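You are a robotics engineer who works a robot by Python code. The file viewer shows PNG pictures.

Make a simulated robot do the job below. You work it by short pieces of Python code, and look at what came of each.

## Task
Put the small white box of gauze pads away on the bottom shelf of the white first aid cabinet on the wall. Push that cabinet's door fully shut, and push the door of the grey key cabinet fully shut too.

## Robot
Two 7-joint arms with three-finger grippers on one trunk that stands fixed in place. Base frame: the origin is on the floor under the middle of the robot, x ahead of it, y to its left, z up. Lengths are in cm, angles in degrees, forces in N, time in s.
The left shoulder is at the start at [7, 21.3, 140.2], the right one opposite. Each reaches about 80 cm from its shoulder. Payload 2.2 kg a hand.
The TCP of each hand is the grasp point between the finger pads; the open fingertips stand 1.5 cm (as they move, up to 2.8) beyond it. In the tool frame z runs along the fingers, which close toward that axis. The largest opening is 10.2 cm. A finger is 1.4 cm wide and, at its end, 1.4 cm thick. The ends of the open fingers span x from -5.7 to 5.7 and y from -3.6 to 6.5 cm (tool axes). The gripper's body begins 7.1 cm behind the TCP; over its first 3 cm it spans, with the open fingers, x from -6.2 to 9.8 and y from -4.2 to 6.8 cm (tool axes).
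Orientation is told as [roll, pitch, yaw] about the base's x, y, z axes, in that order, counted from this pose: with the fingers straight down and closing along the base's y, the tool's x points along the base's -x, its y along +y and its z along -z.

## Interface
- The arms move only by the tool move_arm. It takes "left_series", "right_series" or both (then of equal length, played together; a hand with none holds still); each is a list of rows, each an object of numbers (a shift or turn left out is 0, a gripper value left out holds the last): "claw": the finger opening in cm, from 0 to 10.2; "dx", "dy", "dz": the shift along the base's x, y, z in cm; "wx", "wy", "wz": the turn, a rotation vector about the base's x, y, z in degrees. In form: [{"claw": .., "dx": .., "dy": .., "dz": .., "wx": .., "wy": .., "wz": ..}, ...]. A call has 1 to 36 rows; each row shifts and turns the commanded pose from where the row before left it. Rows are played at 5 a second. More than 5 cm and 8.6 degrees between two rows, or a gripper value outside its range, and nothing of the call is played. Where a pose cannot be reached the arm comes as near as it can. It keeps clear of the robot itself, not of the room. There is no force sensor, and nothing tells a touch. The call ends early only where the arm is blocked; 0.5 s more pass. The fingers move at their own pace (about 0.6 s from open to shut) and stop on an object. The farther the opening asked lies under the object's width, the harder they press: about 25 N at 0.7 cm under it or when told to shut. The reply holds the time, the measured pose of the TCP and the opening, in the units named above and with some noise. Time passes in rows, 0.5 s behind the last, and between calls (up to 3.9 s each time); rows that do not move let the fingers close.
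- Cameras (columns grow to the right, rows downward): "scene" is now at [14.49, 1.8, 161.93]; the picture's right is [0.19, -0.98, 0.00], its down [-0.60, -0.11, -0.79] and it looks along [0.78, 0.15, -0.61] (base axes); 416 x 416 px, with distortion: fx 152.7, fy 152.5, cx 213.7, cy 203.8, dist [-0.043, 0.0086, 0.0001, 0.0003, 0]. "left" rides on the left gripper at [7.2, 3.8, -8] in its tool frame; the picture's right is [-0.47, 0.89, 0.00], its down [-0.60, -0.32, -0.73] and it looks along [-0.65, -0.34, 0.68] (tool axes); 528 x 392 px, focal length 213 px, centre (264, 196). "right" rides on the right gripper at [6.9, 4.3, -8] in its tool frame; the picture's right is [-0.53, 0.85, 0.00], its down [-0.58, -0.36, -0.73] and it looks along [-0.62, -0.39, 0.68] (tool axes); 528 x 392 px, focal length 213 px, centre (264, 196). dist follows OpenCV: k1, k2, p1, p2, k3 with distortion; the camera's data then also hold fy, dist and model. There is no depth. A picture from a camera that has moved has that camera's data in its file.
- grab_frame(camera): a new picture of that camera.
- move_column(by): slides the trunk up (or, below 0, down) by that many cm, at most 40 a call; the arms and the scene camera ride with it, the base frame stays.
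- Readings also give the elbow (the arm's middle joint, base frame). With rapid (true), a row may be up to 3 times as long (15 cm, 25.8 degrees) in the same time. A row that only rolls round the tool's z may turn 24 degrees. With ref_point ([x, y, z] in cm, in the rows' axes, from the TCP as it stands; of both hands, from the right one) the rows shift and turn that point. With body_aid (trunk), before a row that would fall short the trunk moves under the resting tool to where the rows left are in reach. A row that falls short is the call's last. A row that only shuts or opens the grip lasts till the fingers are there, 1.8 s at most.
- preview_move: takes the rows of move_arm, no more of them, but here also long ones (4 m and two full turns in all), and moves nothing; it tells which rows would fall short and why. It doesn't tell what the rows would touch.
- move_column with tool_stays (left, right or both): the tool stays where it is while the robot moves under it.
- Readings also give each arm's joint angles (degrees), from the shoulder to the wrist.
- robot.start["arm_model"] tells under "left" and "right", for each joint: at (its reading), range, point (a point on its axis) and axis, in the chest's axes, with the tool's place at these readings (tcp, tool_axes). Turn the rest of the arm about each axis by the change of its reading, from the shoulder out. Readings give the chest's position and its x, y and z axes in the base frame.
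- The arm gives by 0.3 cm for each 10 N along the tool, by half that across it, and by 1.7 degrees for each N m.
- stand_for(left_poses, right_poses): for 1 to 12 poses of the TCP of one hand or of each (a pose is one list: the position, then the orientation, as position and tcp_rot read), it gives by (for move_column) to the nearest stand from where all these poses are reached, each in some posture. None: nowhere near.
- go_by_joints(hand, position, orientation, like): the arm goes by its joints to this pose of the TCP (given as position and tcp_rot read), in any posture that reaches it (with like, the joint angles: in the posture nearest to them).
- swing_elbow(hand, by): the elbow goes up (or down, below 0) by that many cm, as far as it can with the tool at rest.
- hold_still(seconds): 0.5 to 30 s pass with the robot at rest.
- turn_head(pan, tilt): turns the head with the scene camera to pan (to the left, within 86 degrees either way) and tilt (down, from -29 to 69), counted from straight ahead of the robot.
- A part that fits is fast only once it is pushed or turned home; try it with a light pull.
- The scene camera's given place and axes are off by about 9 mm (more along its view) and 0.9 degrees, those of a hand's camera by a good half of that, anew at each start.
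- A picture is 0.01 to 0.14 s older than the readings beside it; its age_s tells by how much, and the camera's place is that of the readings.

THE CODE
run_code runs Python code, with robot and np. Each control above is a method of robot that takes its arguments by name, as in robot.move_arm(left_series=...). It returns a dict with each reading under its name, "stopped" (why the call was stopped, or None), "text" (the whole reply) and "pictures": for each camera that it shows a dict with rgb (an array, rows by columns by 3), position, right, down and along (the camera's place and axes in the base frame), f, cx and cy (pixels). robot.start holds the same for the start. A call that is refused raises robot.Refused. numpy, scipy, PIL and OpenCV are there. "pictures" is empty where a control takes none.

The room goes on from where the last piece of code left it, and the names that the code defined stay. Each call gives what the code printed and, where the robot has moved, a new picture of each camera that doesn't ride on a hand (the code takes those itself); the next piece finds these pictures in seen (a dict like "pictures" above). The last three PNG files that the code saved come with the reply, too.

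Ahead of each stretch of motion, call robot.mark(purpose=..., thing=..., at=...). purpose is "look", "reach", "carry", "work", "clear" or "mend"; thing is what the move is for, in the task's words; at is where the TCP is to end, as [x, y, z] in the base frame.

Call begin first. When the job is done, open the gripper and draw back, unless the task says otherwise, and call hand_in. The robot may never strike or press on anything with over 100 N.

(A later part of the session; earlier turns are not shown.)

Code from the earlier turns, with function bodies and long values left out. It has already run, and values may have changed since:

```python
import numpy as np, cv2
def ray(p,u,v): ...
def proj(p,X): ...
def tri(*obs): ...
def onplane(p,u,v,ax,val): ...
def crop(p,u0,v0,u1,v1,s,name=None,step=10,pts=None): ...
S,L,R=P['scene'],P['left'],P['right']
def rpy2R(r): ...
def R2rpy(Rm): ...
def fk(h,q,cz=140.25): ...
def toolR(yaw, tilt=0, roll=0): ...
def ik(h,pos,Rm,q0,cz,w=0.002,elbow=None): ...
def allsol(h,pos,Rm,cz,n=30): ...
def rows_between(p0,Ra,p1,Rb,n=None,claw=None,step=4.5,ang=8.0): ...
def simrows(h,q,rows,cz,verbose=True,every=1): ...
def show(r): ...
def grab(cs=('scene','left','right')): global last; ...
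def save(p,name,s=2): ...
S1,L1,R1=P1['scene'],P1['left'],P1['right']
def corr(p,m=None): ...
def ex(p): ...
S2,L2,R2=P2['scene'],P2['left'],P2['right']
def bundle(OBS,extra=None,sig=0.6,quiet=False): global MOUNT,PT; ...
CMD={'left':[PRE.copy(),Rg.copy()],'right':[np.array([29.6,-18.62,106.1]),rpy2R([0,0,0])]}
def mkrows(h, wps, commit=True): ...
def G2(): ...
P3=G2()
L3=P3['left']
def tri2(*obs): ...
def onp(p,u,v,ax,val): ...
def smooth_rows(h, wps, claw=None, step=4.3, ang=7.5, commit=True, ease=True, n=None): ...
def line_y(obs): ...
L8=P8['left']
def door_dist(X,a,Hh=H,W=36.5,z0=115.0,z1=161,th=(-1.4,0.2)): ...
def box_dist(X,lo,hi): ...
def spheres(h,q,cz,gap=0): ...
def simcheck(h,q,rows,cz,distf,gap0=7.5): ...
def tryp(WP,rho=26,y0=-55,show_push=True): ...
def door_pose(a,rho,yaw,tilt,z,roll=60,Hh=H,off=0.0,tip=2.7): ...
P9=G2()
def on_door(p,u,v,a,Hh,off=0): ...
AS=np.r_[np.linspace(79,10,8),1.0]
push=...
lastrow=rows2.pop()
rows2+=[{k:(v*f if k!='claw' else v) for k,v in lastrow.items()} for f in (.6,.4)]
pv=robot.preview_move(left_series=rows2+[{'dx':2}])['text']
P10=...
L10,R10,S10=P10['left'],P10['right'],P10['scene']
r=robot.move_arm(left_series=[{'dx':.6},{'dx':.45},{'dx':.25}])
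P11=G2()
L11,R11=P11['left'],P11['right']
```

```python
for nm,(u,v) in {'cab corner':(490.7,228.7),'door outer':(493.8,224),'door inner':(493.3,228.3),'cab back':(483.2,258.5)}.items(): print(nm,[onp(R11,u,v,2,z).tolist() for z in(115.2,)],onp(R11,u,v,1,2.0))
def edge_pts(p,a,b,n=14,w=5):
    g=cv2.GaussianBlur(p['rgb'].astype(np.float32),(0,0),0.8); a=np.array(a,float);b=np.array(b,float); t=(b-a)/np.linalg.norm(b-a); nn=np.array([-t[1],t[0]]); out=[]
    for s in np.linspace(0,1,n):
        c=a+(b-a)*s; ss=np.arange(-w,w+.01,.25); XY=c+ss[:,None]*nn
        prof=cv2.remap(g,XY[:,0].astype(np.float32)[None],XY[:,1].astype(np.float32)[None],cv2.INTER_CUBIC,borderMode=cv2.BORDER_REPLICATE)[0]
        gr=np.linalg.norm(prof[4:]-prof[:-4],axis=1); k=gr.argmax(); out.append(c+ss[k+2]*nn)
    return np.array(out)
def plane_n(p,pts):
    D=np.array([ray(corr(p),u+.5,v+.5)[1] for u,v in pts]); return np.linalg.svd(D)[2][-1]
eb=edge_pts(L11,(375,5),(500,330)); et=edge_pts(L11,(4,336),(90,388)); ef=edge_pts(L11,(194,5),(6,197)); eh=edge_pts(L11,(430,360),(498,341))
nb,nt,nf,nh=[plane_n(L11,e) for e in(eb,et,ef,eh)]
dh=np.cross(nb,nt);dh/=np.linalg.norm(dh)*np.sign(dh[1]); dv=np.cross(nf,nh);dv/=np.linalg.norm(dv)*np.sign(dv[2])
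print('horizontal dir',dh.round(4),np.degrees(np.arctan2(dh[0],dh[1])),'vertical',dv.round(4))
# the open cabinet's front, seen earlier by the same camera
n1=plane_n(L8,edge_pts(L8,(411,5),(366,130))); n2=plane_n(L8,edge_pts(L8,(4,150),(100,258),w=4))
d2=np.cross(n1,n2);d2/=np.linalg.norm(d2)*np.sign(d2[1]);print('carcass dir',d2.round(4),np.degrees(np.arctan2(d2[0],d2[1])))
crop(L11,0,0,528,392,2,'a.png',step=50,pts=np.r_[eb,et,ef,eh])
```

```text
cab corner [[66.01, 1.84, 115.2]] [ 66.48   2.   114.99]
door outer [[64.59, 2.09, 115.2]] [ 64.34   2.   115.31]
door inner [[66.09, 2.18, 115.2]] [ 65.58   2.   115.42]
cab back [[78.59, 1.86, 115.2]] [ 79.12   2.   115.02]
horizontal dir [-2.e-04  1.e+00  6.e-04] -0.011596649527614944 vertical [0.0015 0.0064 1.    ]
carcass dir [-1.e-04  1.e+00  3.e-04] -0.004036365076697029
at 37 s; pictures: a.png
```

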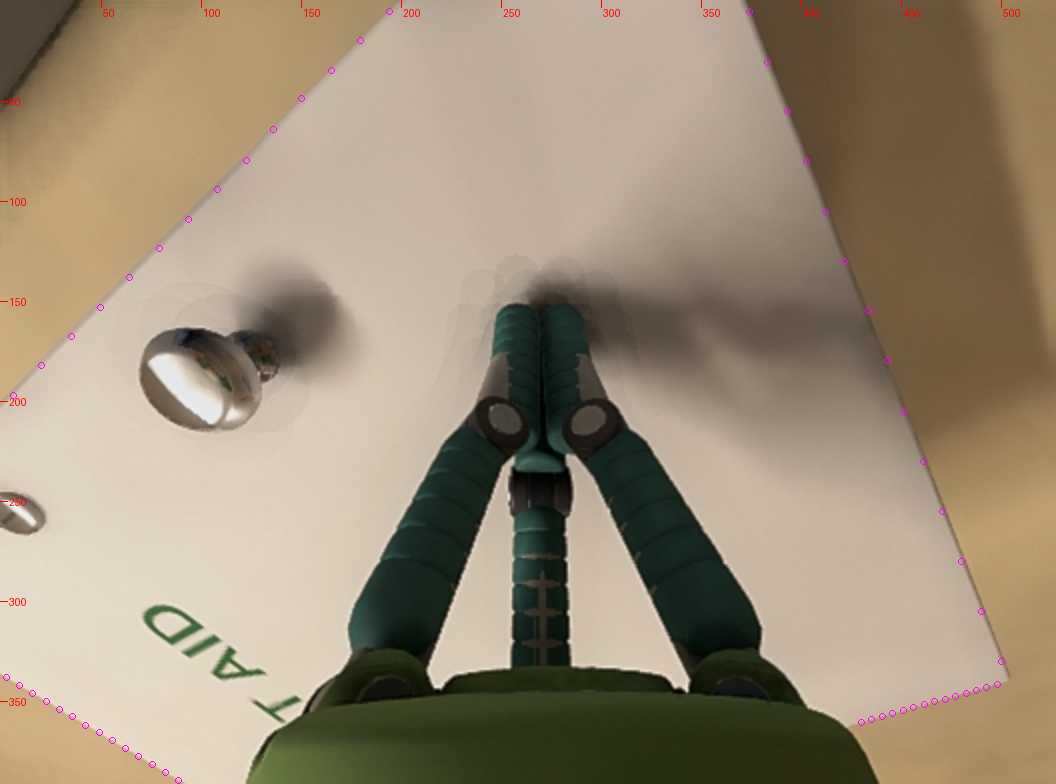

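```python
crop(L2,0,125,95,235,8,'a.png');crop(P3['left'],0,150,80,245,8,'b.png')
print('kbody back right bottom',tri2((L2,79.5,158.5),(L3,58.5,183)),onp(L2,79.5,158.5,2,124.95))
print('kbody front right bottom',tri2((L2,66,138),(L3,41,161)),onp(L2,66,138,2,124.95))
KH=np.array([70.6,-15.3])
def kpose(a,rho,yaw,tilt,z,roll=180,off=0.0,tip=2.8): return door_pose(a,rho,yaw,tilt,z,roll=roll,Hh=KH,off=off,tip=tip)
CMD['right']=[np.array([29.55,-18.6,126.07]),rpy2R([0,0,0])]
pre=kpose(50,21,-25,10,131,off=4.5); print(pre[0])
rowsR=smooth_rows('right',[pre],claw=0,commit=False)
print(len(rowsR),robot.preview_move(right_series=rowsR)['text'])
qR=simcheck('right',np.array(r['right_joint angles']),rowsR,110.3,lambda X,i:door_dist(X,50,KH,29.5,125,161),gap0=10)
keep=CMD['right'];CMD['right']=list(pre)
pushR=[kpose(a,21,-5-20*a/50,10,131,off=0.4) for a in np.linspace(50,0,6)]
rowsR2=smooth_rows('right',pushR,claw=0,commit=False,step=2.8);CMD['right']=keep
print(robot.preview_move(right_series=rowsR+rowsR2+[{'dx':2}])['text'])
simrows('right',qR,rowsR2,110.3)
```

```text
kbody back right bottom (array([ 79.62, -44.56, 124.5 ]), [[0.4, 0.2], [-0.5, -0.2]]) [ 79.79 -44.94 124.95]
kbody front right bottom (array([ 73.36, -45.68, 125.83]), [[-0.1, -0.0], [0.1, 0.0]]) [ 72.9  -44.78 124.95]
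[ 49.12141343 -24.18598614 131.4862149 ]
13 every row is in reach
0 [ 30.4 -19.1 126.4] [ 161.   40. -107.   95.  -36.  114. -121.] elb [ 16. -39. 134.] knuckle 17.4 knuckle 17.4
1 [ 32.  -19.5 126.9] [ 163.   40. -107.   95.  -42.  112. -121.] elb [ 15. -39. 134.] knuckle 17.6 knuckle 17.6
2 [ 33.7 -20.  127.3] [ 164.   41. -107.   97.  -48.  110. -121.] elb [ 15. -39. 134.] body 17.6 body 17.6
3 [ 35.3 -20.5 127.8] [ 165.   41. -108.   98.  -53.  107. -120.] elb [ 14. -39. 134.] tip 16.4 body 17.0
4 [ 36.9 -20.9 128.2] [ 165.   41. -109.  101.  -59.  104. -119.] elb [ 14. -39. 134.] tip 14.9 knuckle 16.0
5 [ 38.6 -21.4 128.7] [ 166.   42. -109.  103.  -65.  101. -117.] elb [ 14. -40. 134.] tip 13.3 knuckle 14.8
6 [ 40.2 -21.9 129.1] [ 166.   42. -110.  106.  -72.   98. -115.] elb [ 14. -40. 134.] tip 11.8 knuckle 13.7
7 [ 41.8 -22.3 129.6] [ 167.   42. -112.  109.  -78.   95. -111.] elb [ 14. -40. 133.] tip 10.3 knuckle 12.6
8 [ 43.5 -22.8 130. ] [ 166.   43. -113.  112.  -86.   92. -108.] elb [ 14. -40. 133.] tip 8.8 knuckle 11.4
9 [ 45.1 -23.3 130.5] [ 166.   42. -115.  114.  -93.   90. -103.] elb [ 14. -40. 133.] tip 7.3 knuckle 10.3
10 [ 46.7 -23.7 130.9] [ 165.   42. -117.  116. -102.   88.  -98.] elb [ 15. -40. 133.] tip 5.9 knuckle 9.1
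11 [ 48.4 -24.2 131.4] [ 164.   41. -120.  118. -111.   87.  -93.] elb [ 15. -40. 133.] tip 4.5 knuckle 7.9
12 [ 49.2 -24.4 131.6] [ 163.   41. -121.  119. -115.   87.  -90.] elb [ 16. -39. 133.] tip 3.8 knuckle 7.3
every row is in reach
0 [ 50. -25. 132.] [ 162.   42. -122.  118. -116.   86.  -91.] elbow [ 16. -40. 133.] wrist [ 31. -17. 135.] 0.0
1 [ 52. -27. 132.] [ 161.   44. -123.  116. -119.   83.  -94.] elbow [ 16. -41. 132.] wrist [ 33. -18. 135.] 0.0
2 [ 53. -29. 132.] [ 160.   47. -124.  113. -121.   78.  -98.] elbow [ 16. -42. 131.] wrist [ 34. -21. 135.] 0.0
3 [ 55. -31. 132.] [ 159.   51. -125.  111. -123.   72. -102.] elbow [ 16. -43. 129.] wrist [ 35. -24. 135.] 0.0
4 [ 57. -33. 132.] [ 157.   53. -126.  107. -123.   66. -107.] elbow [ 16. -44. 128.] wrist [ 37. -26. 135.] 0.0
5 [ 59. -34. 132.] [ 155.   54. -126.  102. -123.   59. -111.] elbow [ 17. -44. 127.] wrist [ 39. -29. 135.] 0.0
6 [ 61. -35. 132.] [ 152.   53. -126.   96. -121.   53. -116.] elbow [ 18. -44. 127.] wrist [ 41. -31. 135.] 0.0
7 [ 64. -36. 132.] [ 149.   52. -126.   90. -118.   46. -121.] elbow [ 19. -44. 127.] wrist [ 43. -32. 135.] 0.0
8 [ 66. -36. 132.] [ 145.   50. -125.   83. -113.   40. -128.] elbow [ 20. -43. 127.] wrist [ 45. -34. 135.] 0.0
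9 [ 67. -36. 132.] [ 143.   49. -125.   79. -110.   38. -131.] elbow [ 21. -43. 127.] wrist [ 47. -34. 135.] 0.0
at 37 s; pictures: scene, a.png, b.png
```

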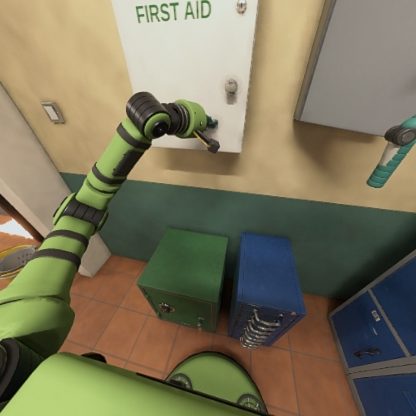

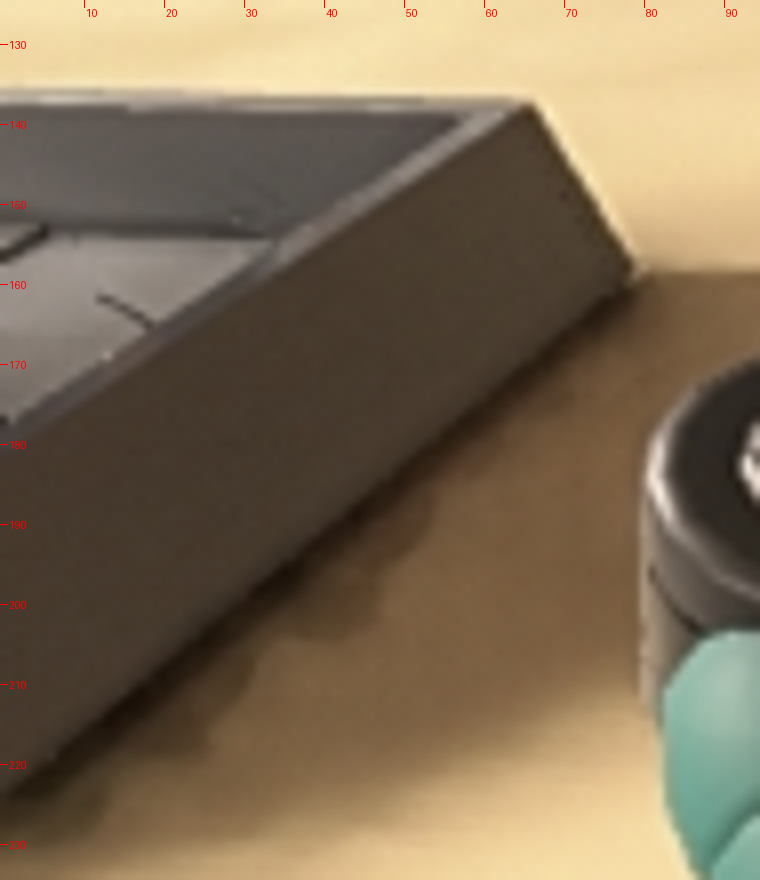

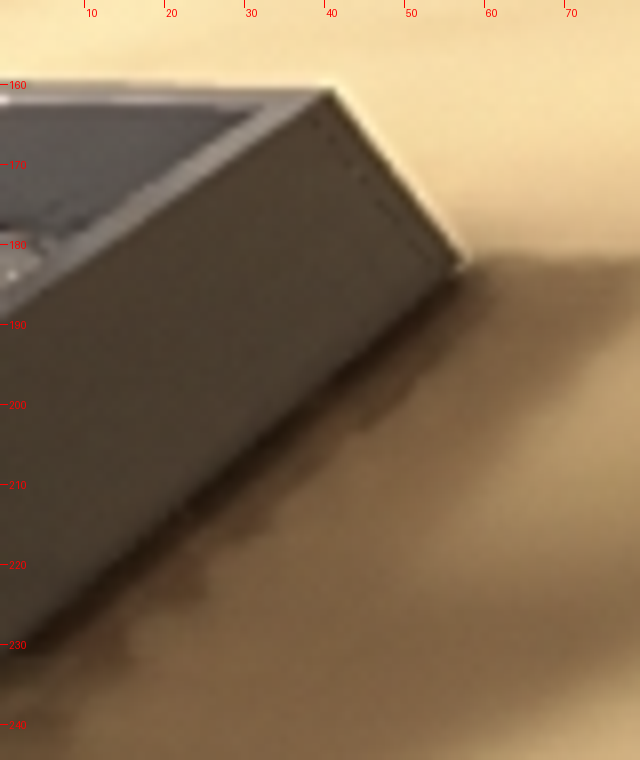

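```python
robot.mark(purpose='clear',thing='door of the white first aid cabinet',at=[49,17,122])
rows=[{'dx':-2.2,'dy':.3,'claw':0},{'dx':-4,'dy':1.4,'dz':-.6,'claw':0},{'dx':-4,'dy':1.6,'dz':-1,'claw':10},{'dx':-2.8,'dy':1.1,'dz':-.8,'claw':10},{'dx':-1.0,'dy':.4,'dz':-.2,'claw':10}]
r=robot.move_arm(left_series=rows); show(r)
P12=G2()
robot.mark(purpose='reach',thing='door of the grey key cabinet',at=pre[0].tolist())
rowsR=smooth_rows('right',[pre],claw=0)
r=robot.move_arm(right_series=rowsR); show(r)
P13=G2()
save(P13['scene'],'a.png',3);save(P13['right'],'b.png');crop(P12['right'],470,205,528,295,10,'c.png')
```

```text
{'stopped': None, 'clock': 38.3, 'left_position': [49.42, 16.98, 121.82], 'left_tcp_rot': [-80.0, -4.6, 68.5], 'left_finger_gap': 9.79, 'left_joint angles': [72.7, 54.4, -29.7, 135.0, 52.9, -77.2, 131.8], 'left_elbow': [25.53, 44.84, 106.93], 'right_position': [29.66, -18.57, 126.02], 'right_tcp_rot': [0.0, -0.1, 0.0], 'right_finger_gap': 9.95, 'right_joint angles': [160.8, 40.2, -107.2, 94.6, -33.1, 115.2, -120.5], 'right_elbow': [15.83, -38.9, 133.41], 'chest position': [0.13, -0.1, 110.12]}
{'stopped': None, 'clock': 41.4, 'left_position': [49.5, 16.83, 121.83], 'left_tcp_rot': [-80.2, -4.7, 68.6], 'left_finger_gap': 9.79, 'left_joint angles': [72.6, 54.5, -29.7, 135.2, 52.8, -77.1, 131.9], 'left_elbow': [25.65, 44.95, 107.23], 'right_position': [49.0, -24.3, 131.44], 'right_tcp_rot': [-0.3, -79.9, -24.5], 'right_finger_gap': 0.0, 'right_joint angles': [153.7, 44.4, -109.4, 119.1, -119.1, 94.2, -93.8], 'right_elbow': [18.24, -40.42, 131.03], 'chest position': [-0.01, -0.02, 110.21]}
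at 41 s; pictures: scene, a.png, b.png, c.png
```

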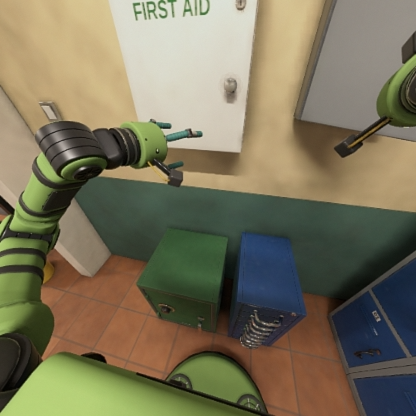

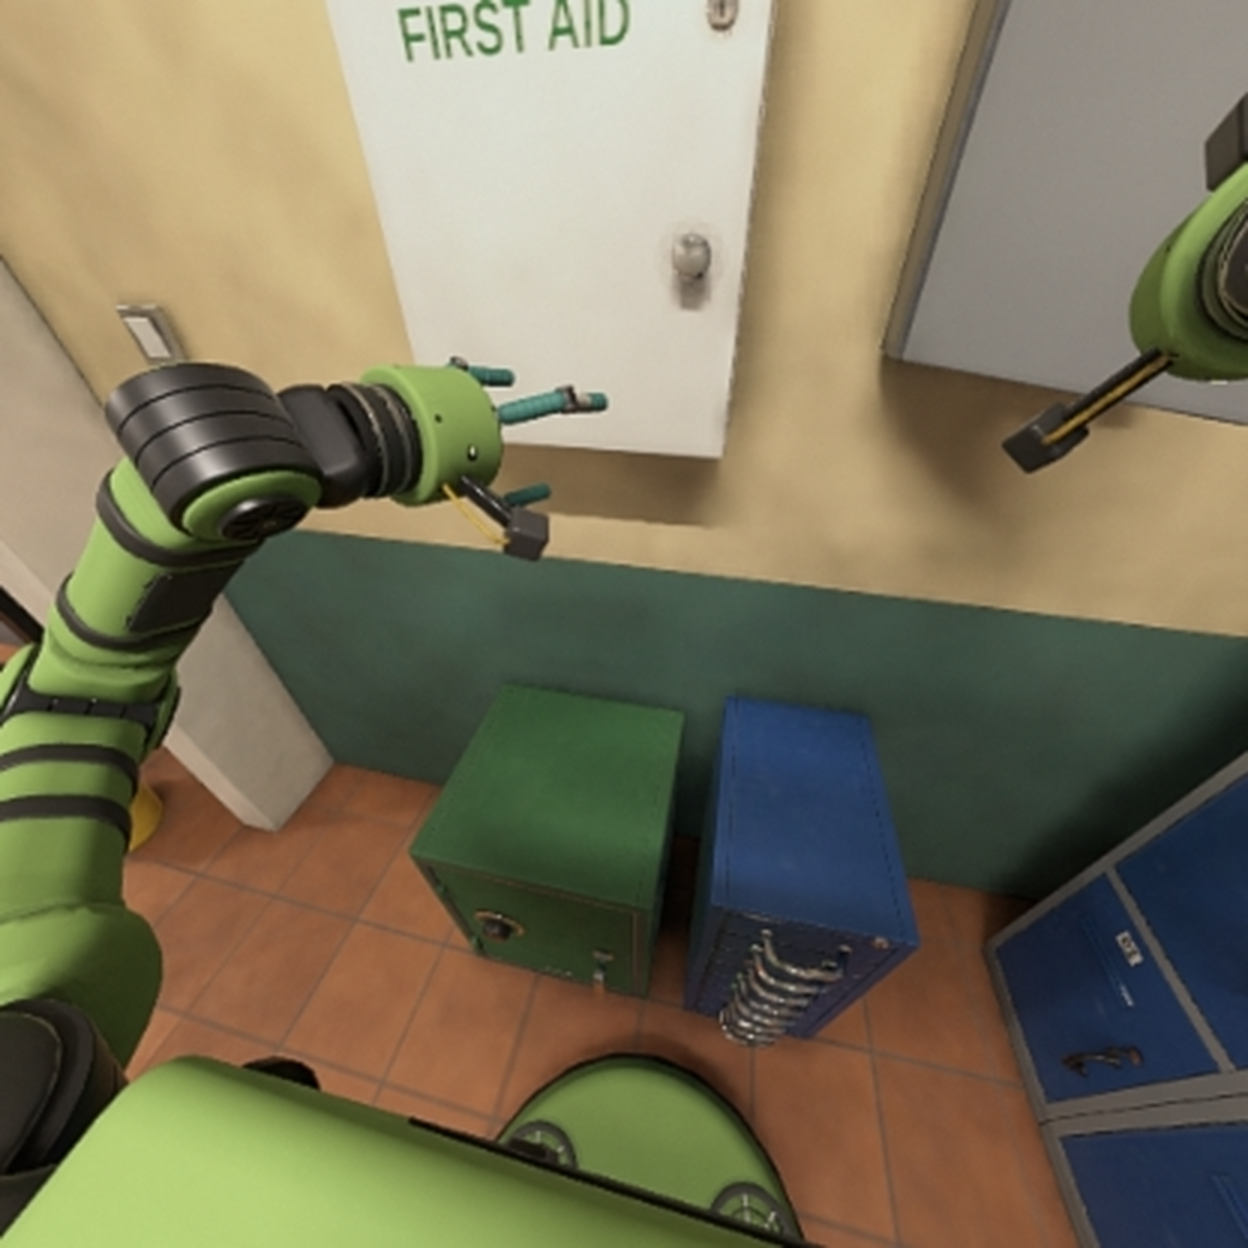

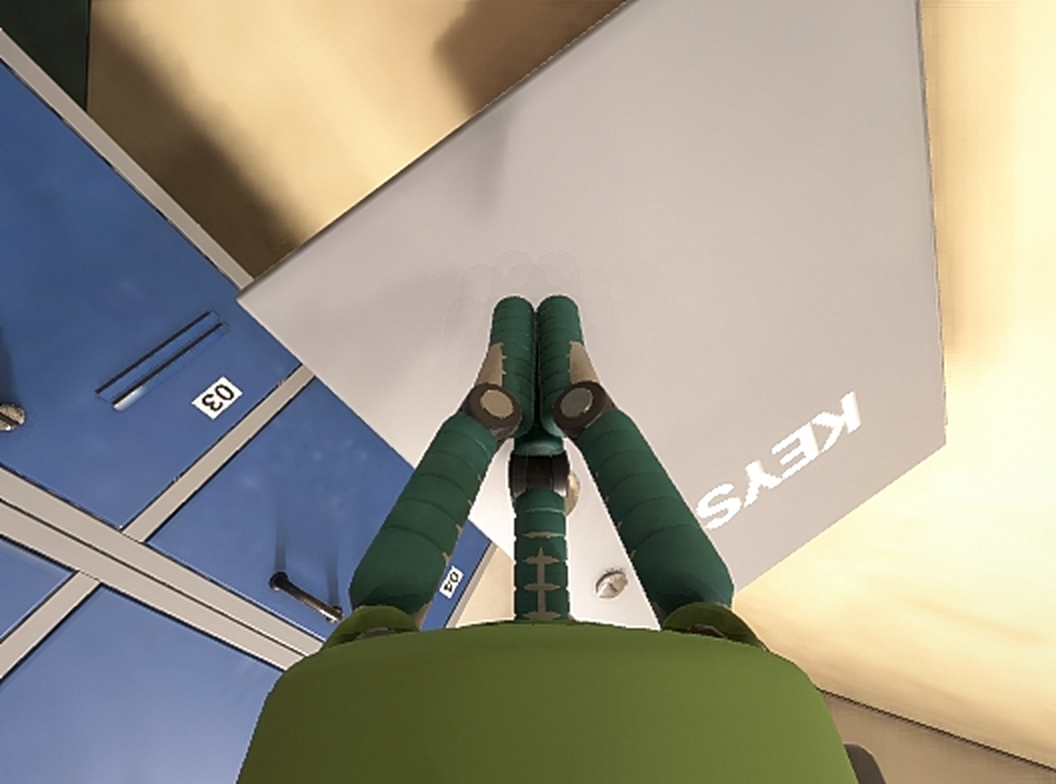

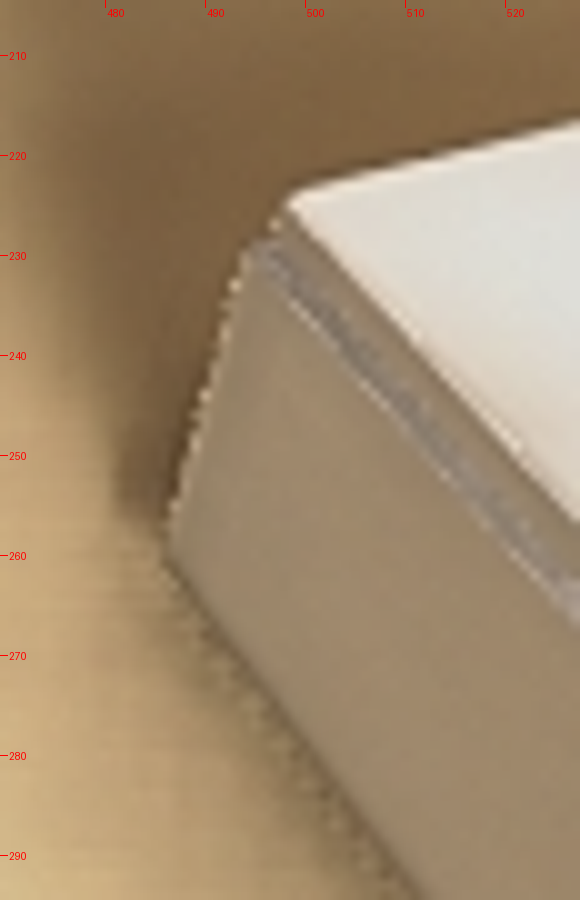

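```python
R13=P13['right'];S13=P13['scene']
print('top hinge',tri2((R13,472,221),(S,305.5,99.5),(R,423,359)))
print('free bottom',tri2((R13,118.5,150),(S,350.5,246.5),(L,21.5,165.5),(R,251,167.5)))
# vertical hinge-side edge from several views (2-D intersection)
def line_z(obs):
    A=[];b=[]
    for p,u,v in obs:
        o,d=ray(corr(p),u+.5,v+.5); n=np.array([d[1],-d[0]]);n/=np.linalg.norm(n);A.append(n);b.append(n@o[:2])
    s=np.linalg.lstsq(np.array(A),np.array(b),rcond=None)[0]; return s.round(2),(np.array(A)@s-b).round(2)
print(line_z([(R13,458.5,3),(R13,465,110),(R13,472,220),(L,175.5,201.5),(L,127,338),(L,107,390),(S,276.5,196.5),(S1,328,26.5),(R,356.5,193.5)]))
crop(R13,430,0,500,240,4,'a.png')
```

```text
top hinge (array([ 70.62, -15.3 , 160.6 ]), [[0.7, -0.2], [0.4, -0.5], [-0.4, -0.8]])
free bottom (array([ 47.89, -34.16, 125.25]), [[-1.9, 1.9], [-0.7, 0.3], [0.4, 0.3], [0.1, 0.8]])
(array([ 70.3 , -15.22]), array([ 0.17,  0.04, -0.15, -0.09,  0.13, -0.  , -0.03, -0.07,  0.01]))
at 41 s; pictures: a.png
```

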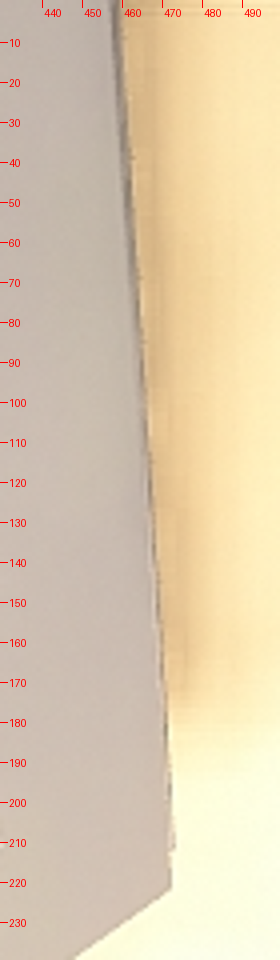

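```python
KH=np.array([70.4,-15.3])
CMD['right']=[np.array(r['right_position']),rpy2R(r['right_tcp_rot'])]
pushR=[kpose(a,21,-5-20*a/50,10,131,off=0.4*a/50,tip=2.85) for a in np.linspace(50,0,6)]
print(pushR[-1][0])
rowsR2=smooth_rows('right',pushR,claw=0,step=2.6)
lastrow=rowsR2.pop(); rowsR2+=[{k:(v*f if k!='claw' else v) for k,v in lastrow.items()} for f in (.6,.4)]
robot.mark(purpose='work',thing='door of the grey key cabinet',at=[68.0,-36.1,131.5])
r=robot.move_arm(right_series=rowsR2); show(r)
P14=G2()
save(P14['scene'],'a.png',3);save(P14['right'],'b.png')
```

```text
[ 67.60397825 -36.05537979 131.49489731]
{'stopped': None, 'clock': 44.1, 'left_position': [49.52, 16.84, 121.8], 'left_tcp_rot': [-80.2, -4.5, 68.5], 'left_finger_gap': 9.79, 'left_joint angles': [72.5, 54.5, -29.7, 135.3, 52.8, -77.2, 131.9], 'left_elbow': [25.62, 45.24, 106.98], 'right_position': [67.72, -36.09, 131.34], 'right_tcp_rot': [-0.1, -80.1, -5.2], 'right_finger_gap': 0.0, 'right_joint angles': [135.7, 51.1, -112.3, 78.3, -114.4, 42.6, -134.0], 'right_elbow': [22.45, -43.2, 124.65], 'chest position': [0.03, -0.01, 110.24]}
at 44 s; pictures: scene, a.png, b.png
```

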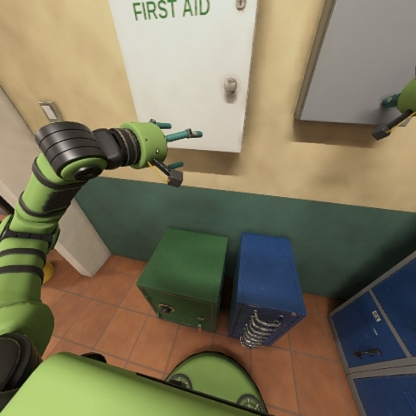

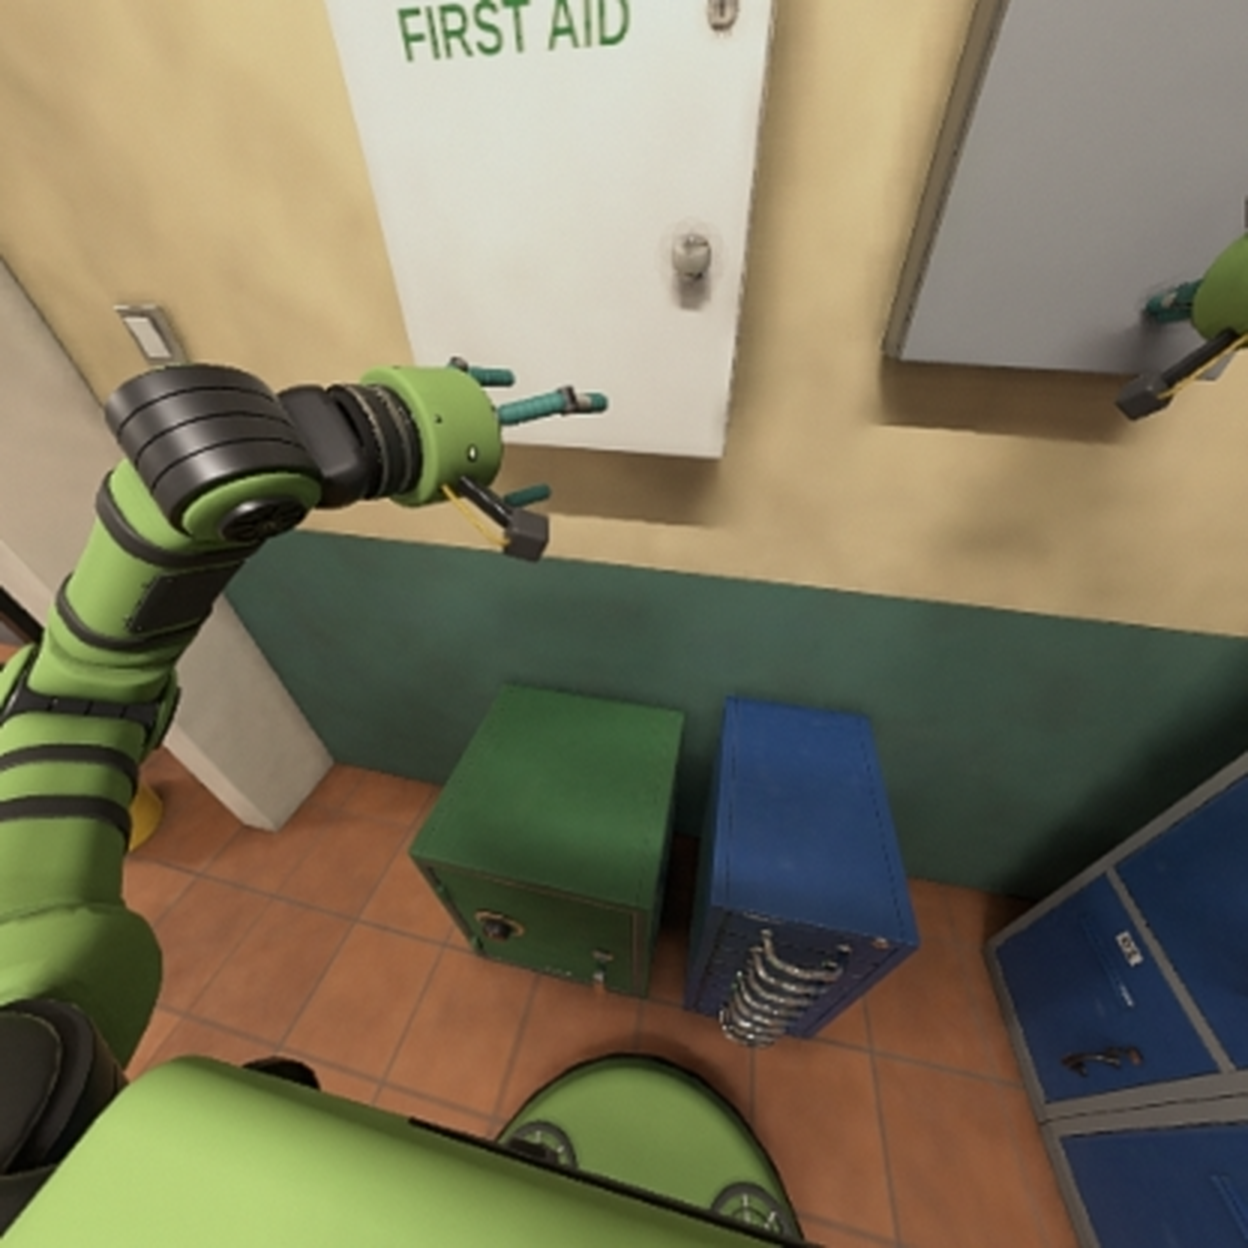

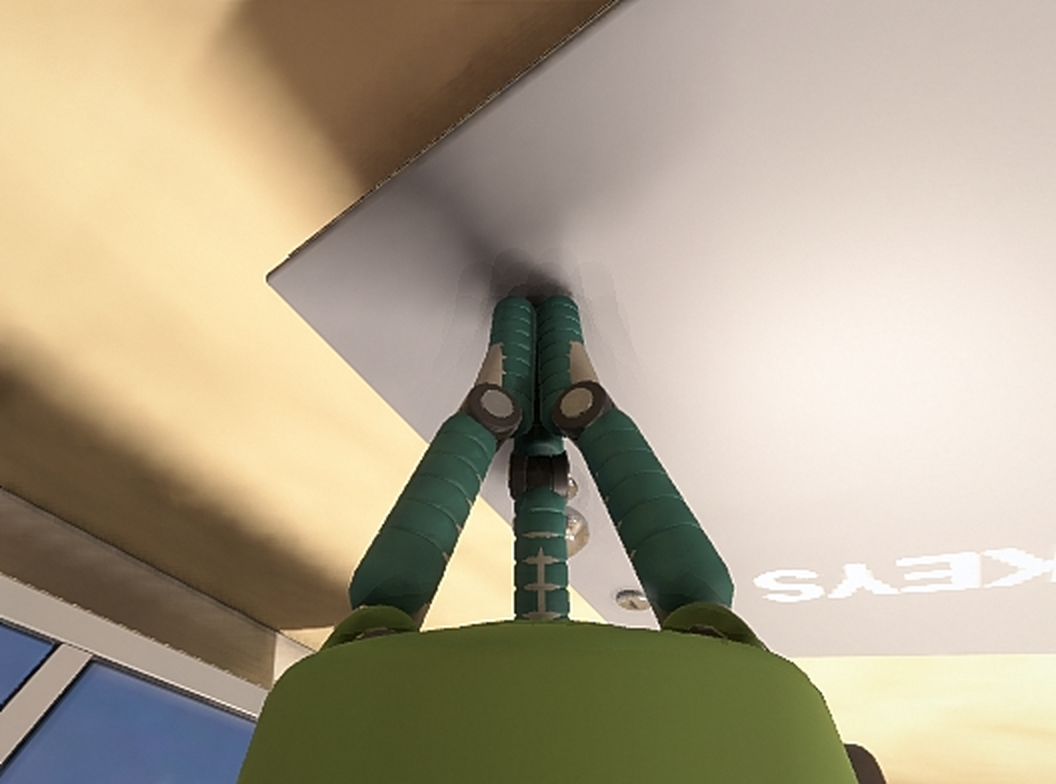

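```python
def keyang(Rp_,eb,et):
    b=edge_pts(Rp_,*eb,w=3); t=edge_pts(Rp_,*et,w=4)
    d=np.cross(plane_n(Rp_,b),plane_n(Rp_,t)); d/=np.linalg.norm(d)*np.sign(d[1]); return d.round(4),np.degrees(np.arctan2(d[0],d[1])),b,t
R14=P14['right']
d,a,b,t=keyang(R14,((140,136),(308,3)),((392,328),(522,326)))
print(d,a)
print('top edge',[onp(R14,u,v,2,160.6).tolist() for u,v in t[[0,6,13]]])
print('free corner',onp(R14,133.5,140,1,-44.6),tri2((R14,133.5,140),(P14['scene'],404.5,126.5)))
crop(R14,120,0,330,160,5,'a.png',pts=b);crop(R14,300,260,528,350,4,'b.png',pts=t)
```

```text
[0.0028 1.     0.0048] 0.15817037542447682
top edge [[70.65, -34.97, 160.6], [70.66, -28.55, 160.6], [70.66, -22.58, 160.6]]
free corner [ 70.99 -44.6  125.16] (array([ 71.94, -45.78, 124.99]), [[-2.4, -0.9], [0.0, -0.6]])
at 44 s; pictures: a.png, b.png
```

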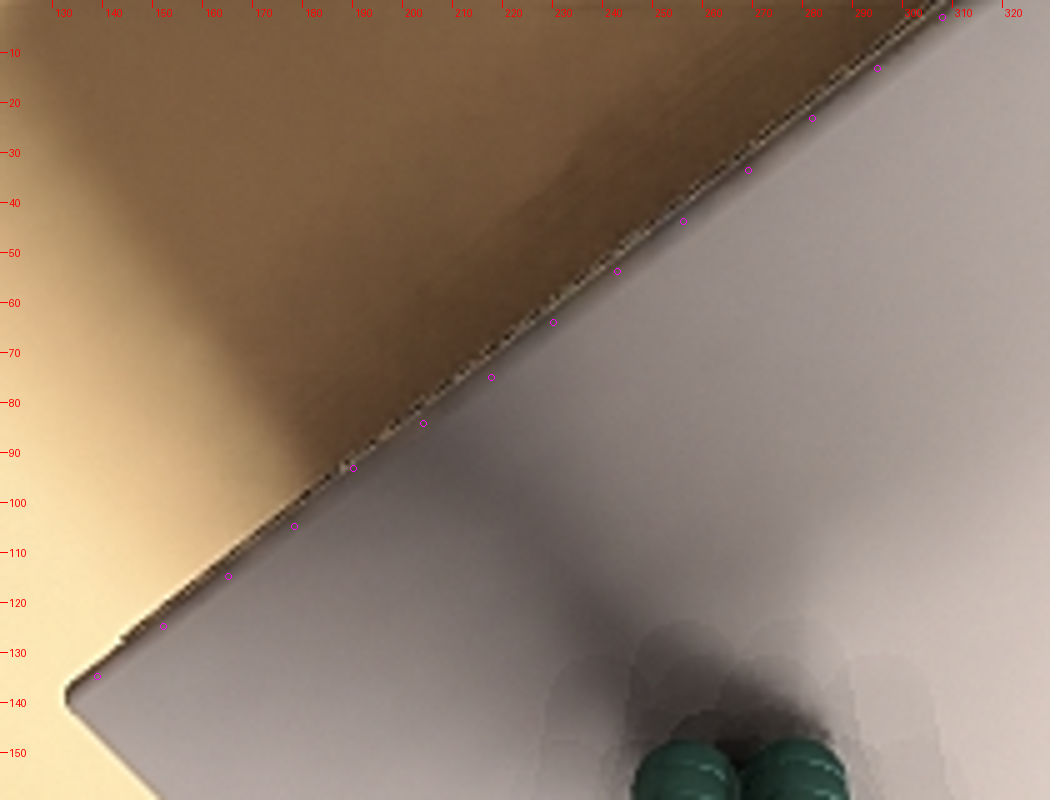

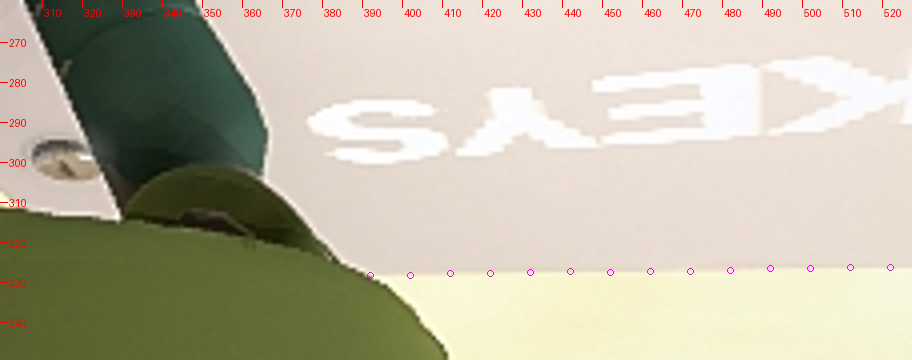

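```python
robot.mark(purpose='work',thing='door of the grey key cabinet',at=[68.0,-36.1,131.4])
r=robot.move_arm(right_series=[{'dx':.45},{'dx':.25}]); show(r)
P15=G2(); R15=P15['right']
print(keyang(R15,((140,136),(308,3)),((392,328),(522,326)))[:2])
save(R15,'b.png')
```

```text
{'stopped': None, 'clock': 44.8, 'left_position': [49.18, 16.98, 121.94], 'left_tcp_rot': [-80.3, -4.7, 68.5], 'left_finger_gap': 9.79, 'left_joint angles': [72.5, 54.5, -29.7, 135.3, 52.8, -77.2, 131.9], 'left_elbow': [25.62, 45.24, 106.98], 'right_position': [67.78, -36.14, 131.53], 'right_tcp_rot': [0.5, -79.9, -6.1], 'right_finger_gap': 0.0, 'right_joint angles': [135.2, 50.2, -112.2, 76.8, -113.7, 42.5, -134.6], 'right_elbow': [22.89, -42.41, 124.67], 'chest position': [-0.21, 0.03, 110.24]}
(array([-5.2e-03,  1.0e+00,  4.0e-04]), np.float64(-0.297005125151179))
at 45 s; pictures: scene, b.png
```

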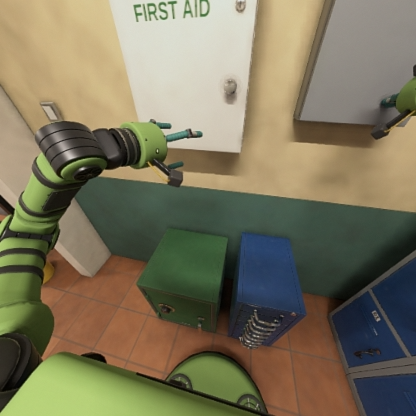

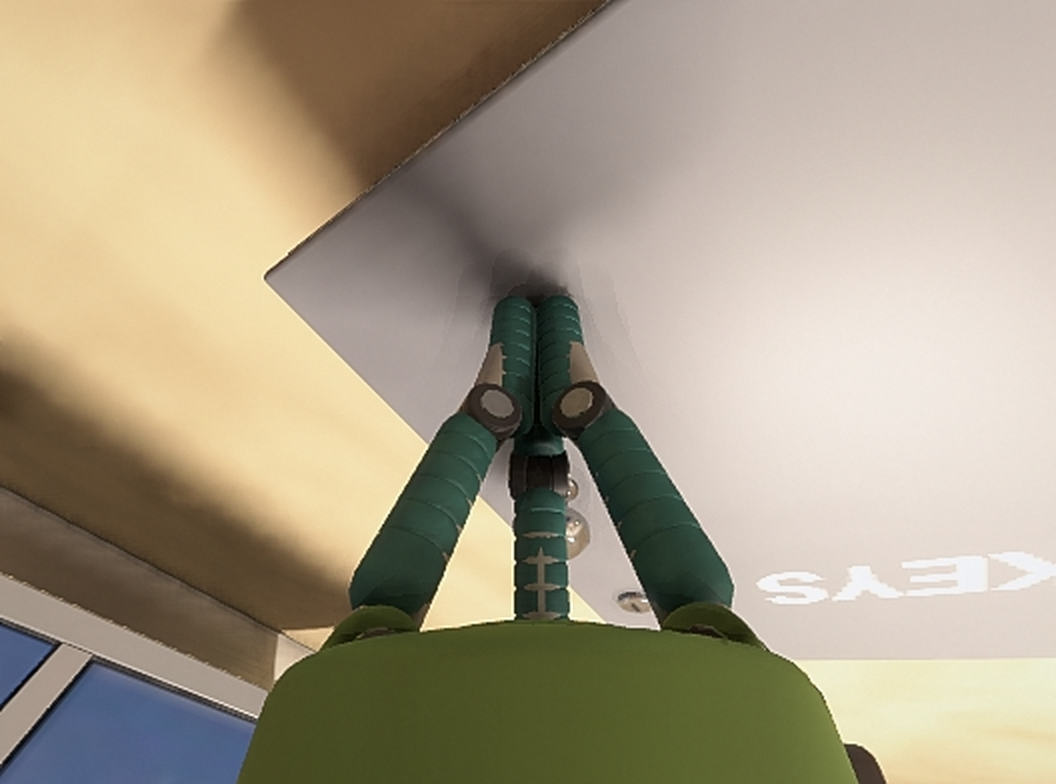

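```python
robot.mark(purpose='clear',thing='door of the grey key cabinet',at=[53,-33,129])
rows=[{'dx':-2.2,'dy':.1,'claw':0},{'dx':-4,'dy':.6,'dz':-.4,'claw':0},{'dx':-4.3,'dy':1.0,'dz':-.9,'claw':10},{'dx':-3.2,'dy':.9,'dz':-.8,'claw':10},{'dx':-1.3,'dy':.4,'dz':-.3,'claw':10}]
r=robot.move_arm(right_series=rows); show(r)
P16=G2()
save(P16['scene'],'a.png',3);save(P16['right'],'b.png');save(P16['left'],'c.png')
def diff(a,b,box): 
    u0,v0,u1,v1=box; A=cv2.cvtColor(a['rgb'],cv2.COLOR_RGB2GRAY)[v0:v1,u0:u1].astype(np.float32);B=cv2.cvtColor(b['rgb'],cv2.COLOR_RGB2GRAY)[v0:v1,u0:u1].astype(np.float32)
    return np.round(cv2.phaseCorrelate(A,B)[0],2)
print('first aid knob shift px',diff(P10['scene'],P16['scene'],(212,66,252,106)))
```

```text
{'stopped': None, 'clock': 46.3, 'left_position': [49.55, 16.95, 121.73], 'left_tcp_rot': [-80.1, -4.5, 68.5], 'left_finger_gap': 9.79, 'left_joint angles': [72.4, 54.6, -29.7, 135.3, 52.7, -77.1, 132.0], 'left_elbow': [25.2, 45.22, 106.9], 'right_position': [53.65, -32.95, 129.04], 'right_tcp_rot': [-1.0, -80.0, -4.4], 'right_finger_gap': 9.79, 'right_joint angles': [148.2, 70.1, -110.0, 116.6, -121.5, 63.0, -121.7], 'right_elbow': [14.61, -48.8, 120.58], 'chest position': [0.13, 0.09, 110.39]}
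first aid knob shift px [0.   0.18]
at 46 s; pictures: scene, a.png, b.png, c.png
```

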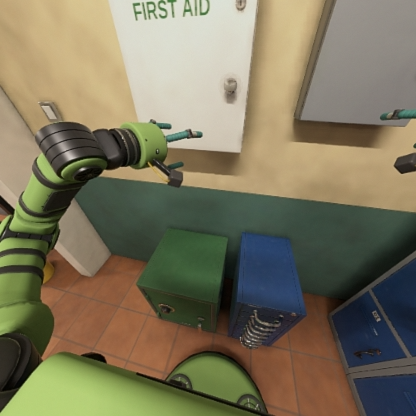

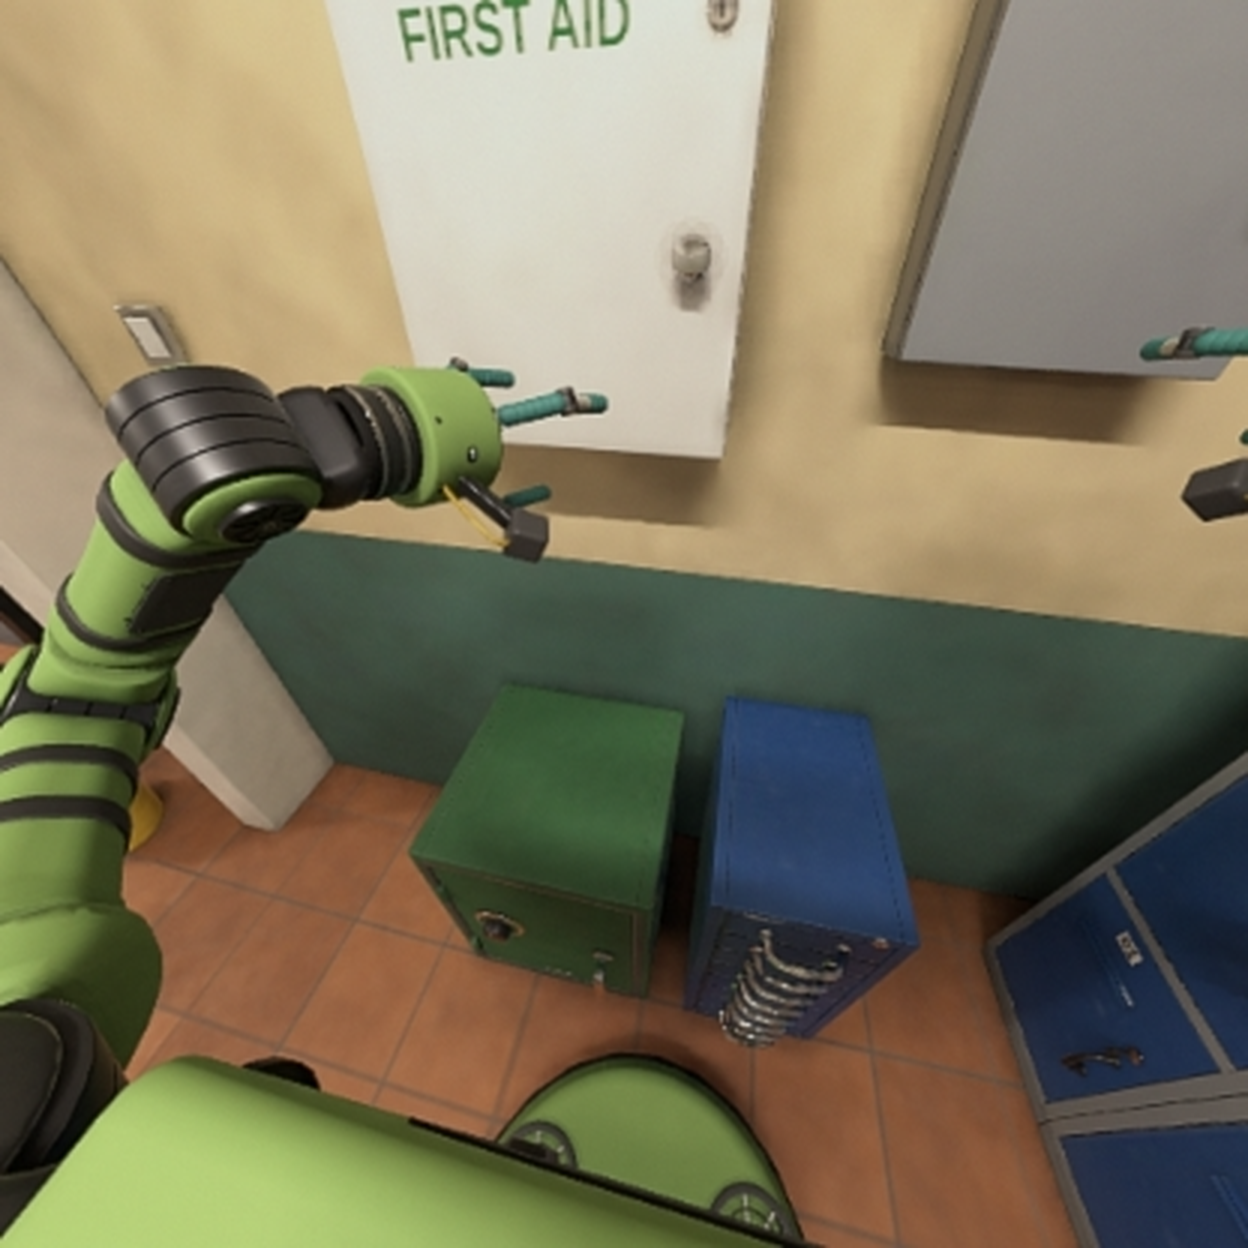

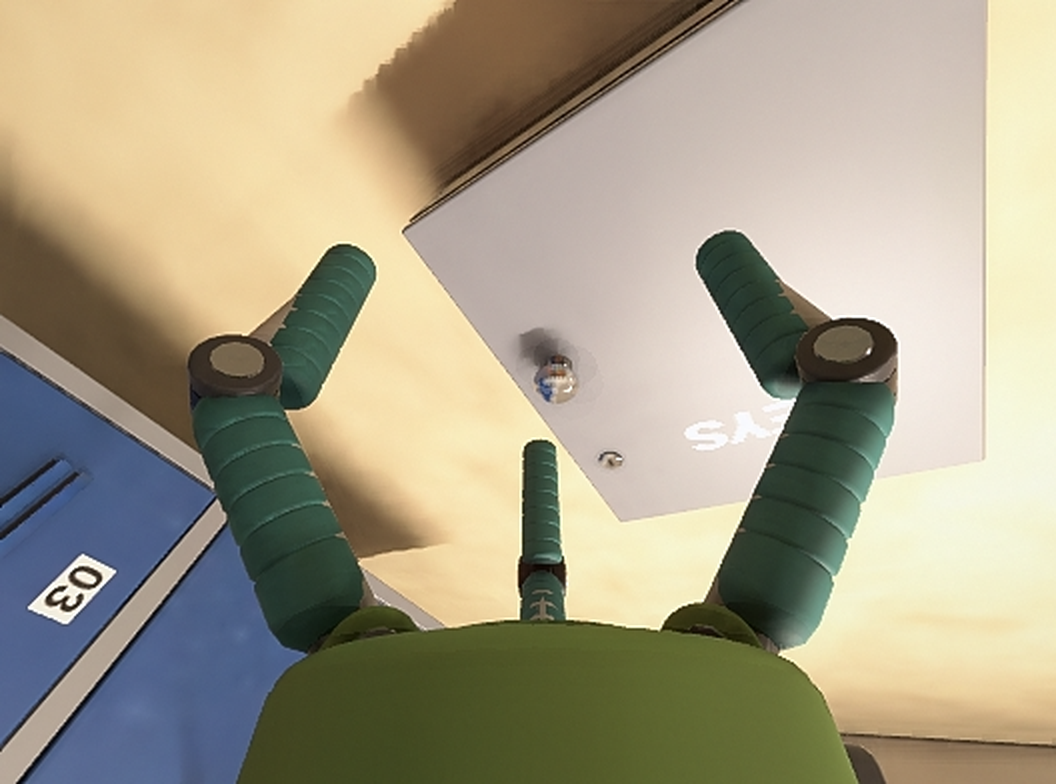

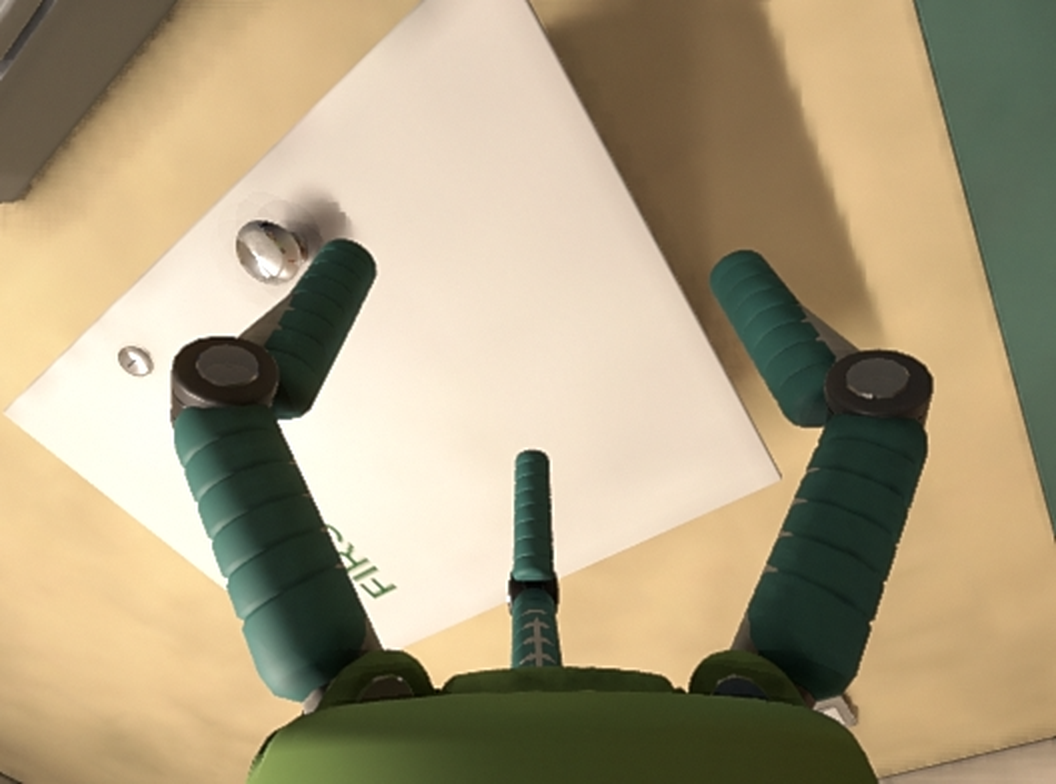

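```python
R16,L16=P16['right'],P16['left']
def ang(p,bs,ts):
    b=np.vstack([edge_pts(p,*e,w=2.5) for e in bs]); t=np.vstack([edge_pts(p,*e,w=3) for e in ts])
    d=np.cross(plane_n(p,b),plane_n(p,t)); d/=np.linalg.norm(d)*np.sign(d[1]); return np.degrees(np.arctan2(d[0],d[1])).round(2),b,t
a,b,t=ang(R16,[((208,112),(368,3))],[((315,260),(370,250.5)),((448,237),(488,230))]); print('key door',a)
crop(R16,180,0,528,280,3,'a.png',step=20,pts=np.r_[b,t])
a,b,t=ang(L16,[((265,4),(388,235))],[((6,209),(105,289))]); print('first aid door',a)
```

```text
key door 0.04
first aid door -0.08
at 46 s; pictures: a.png
```

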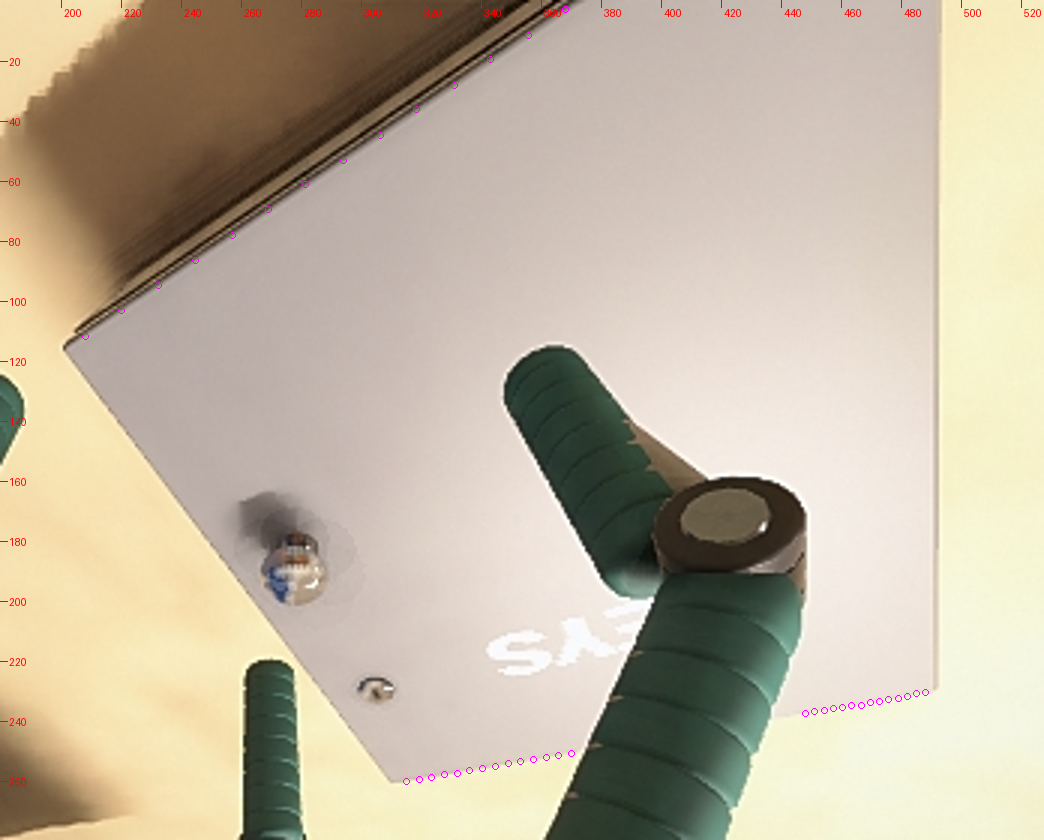

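Request:
hand_in()

```text
Handed in.
```

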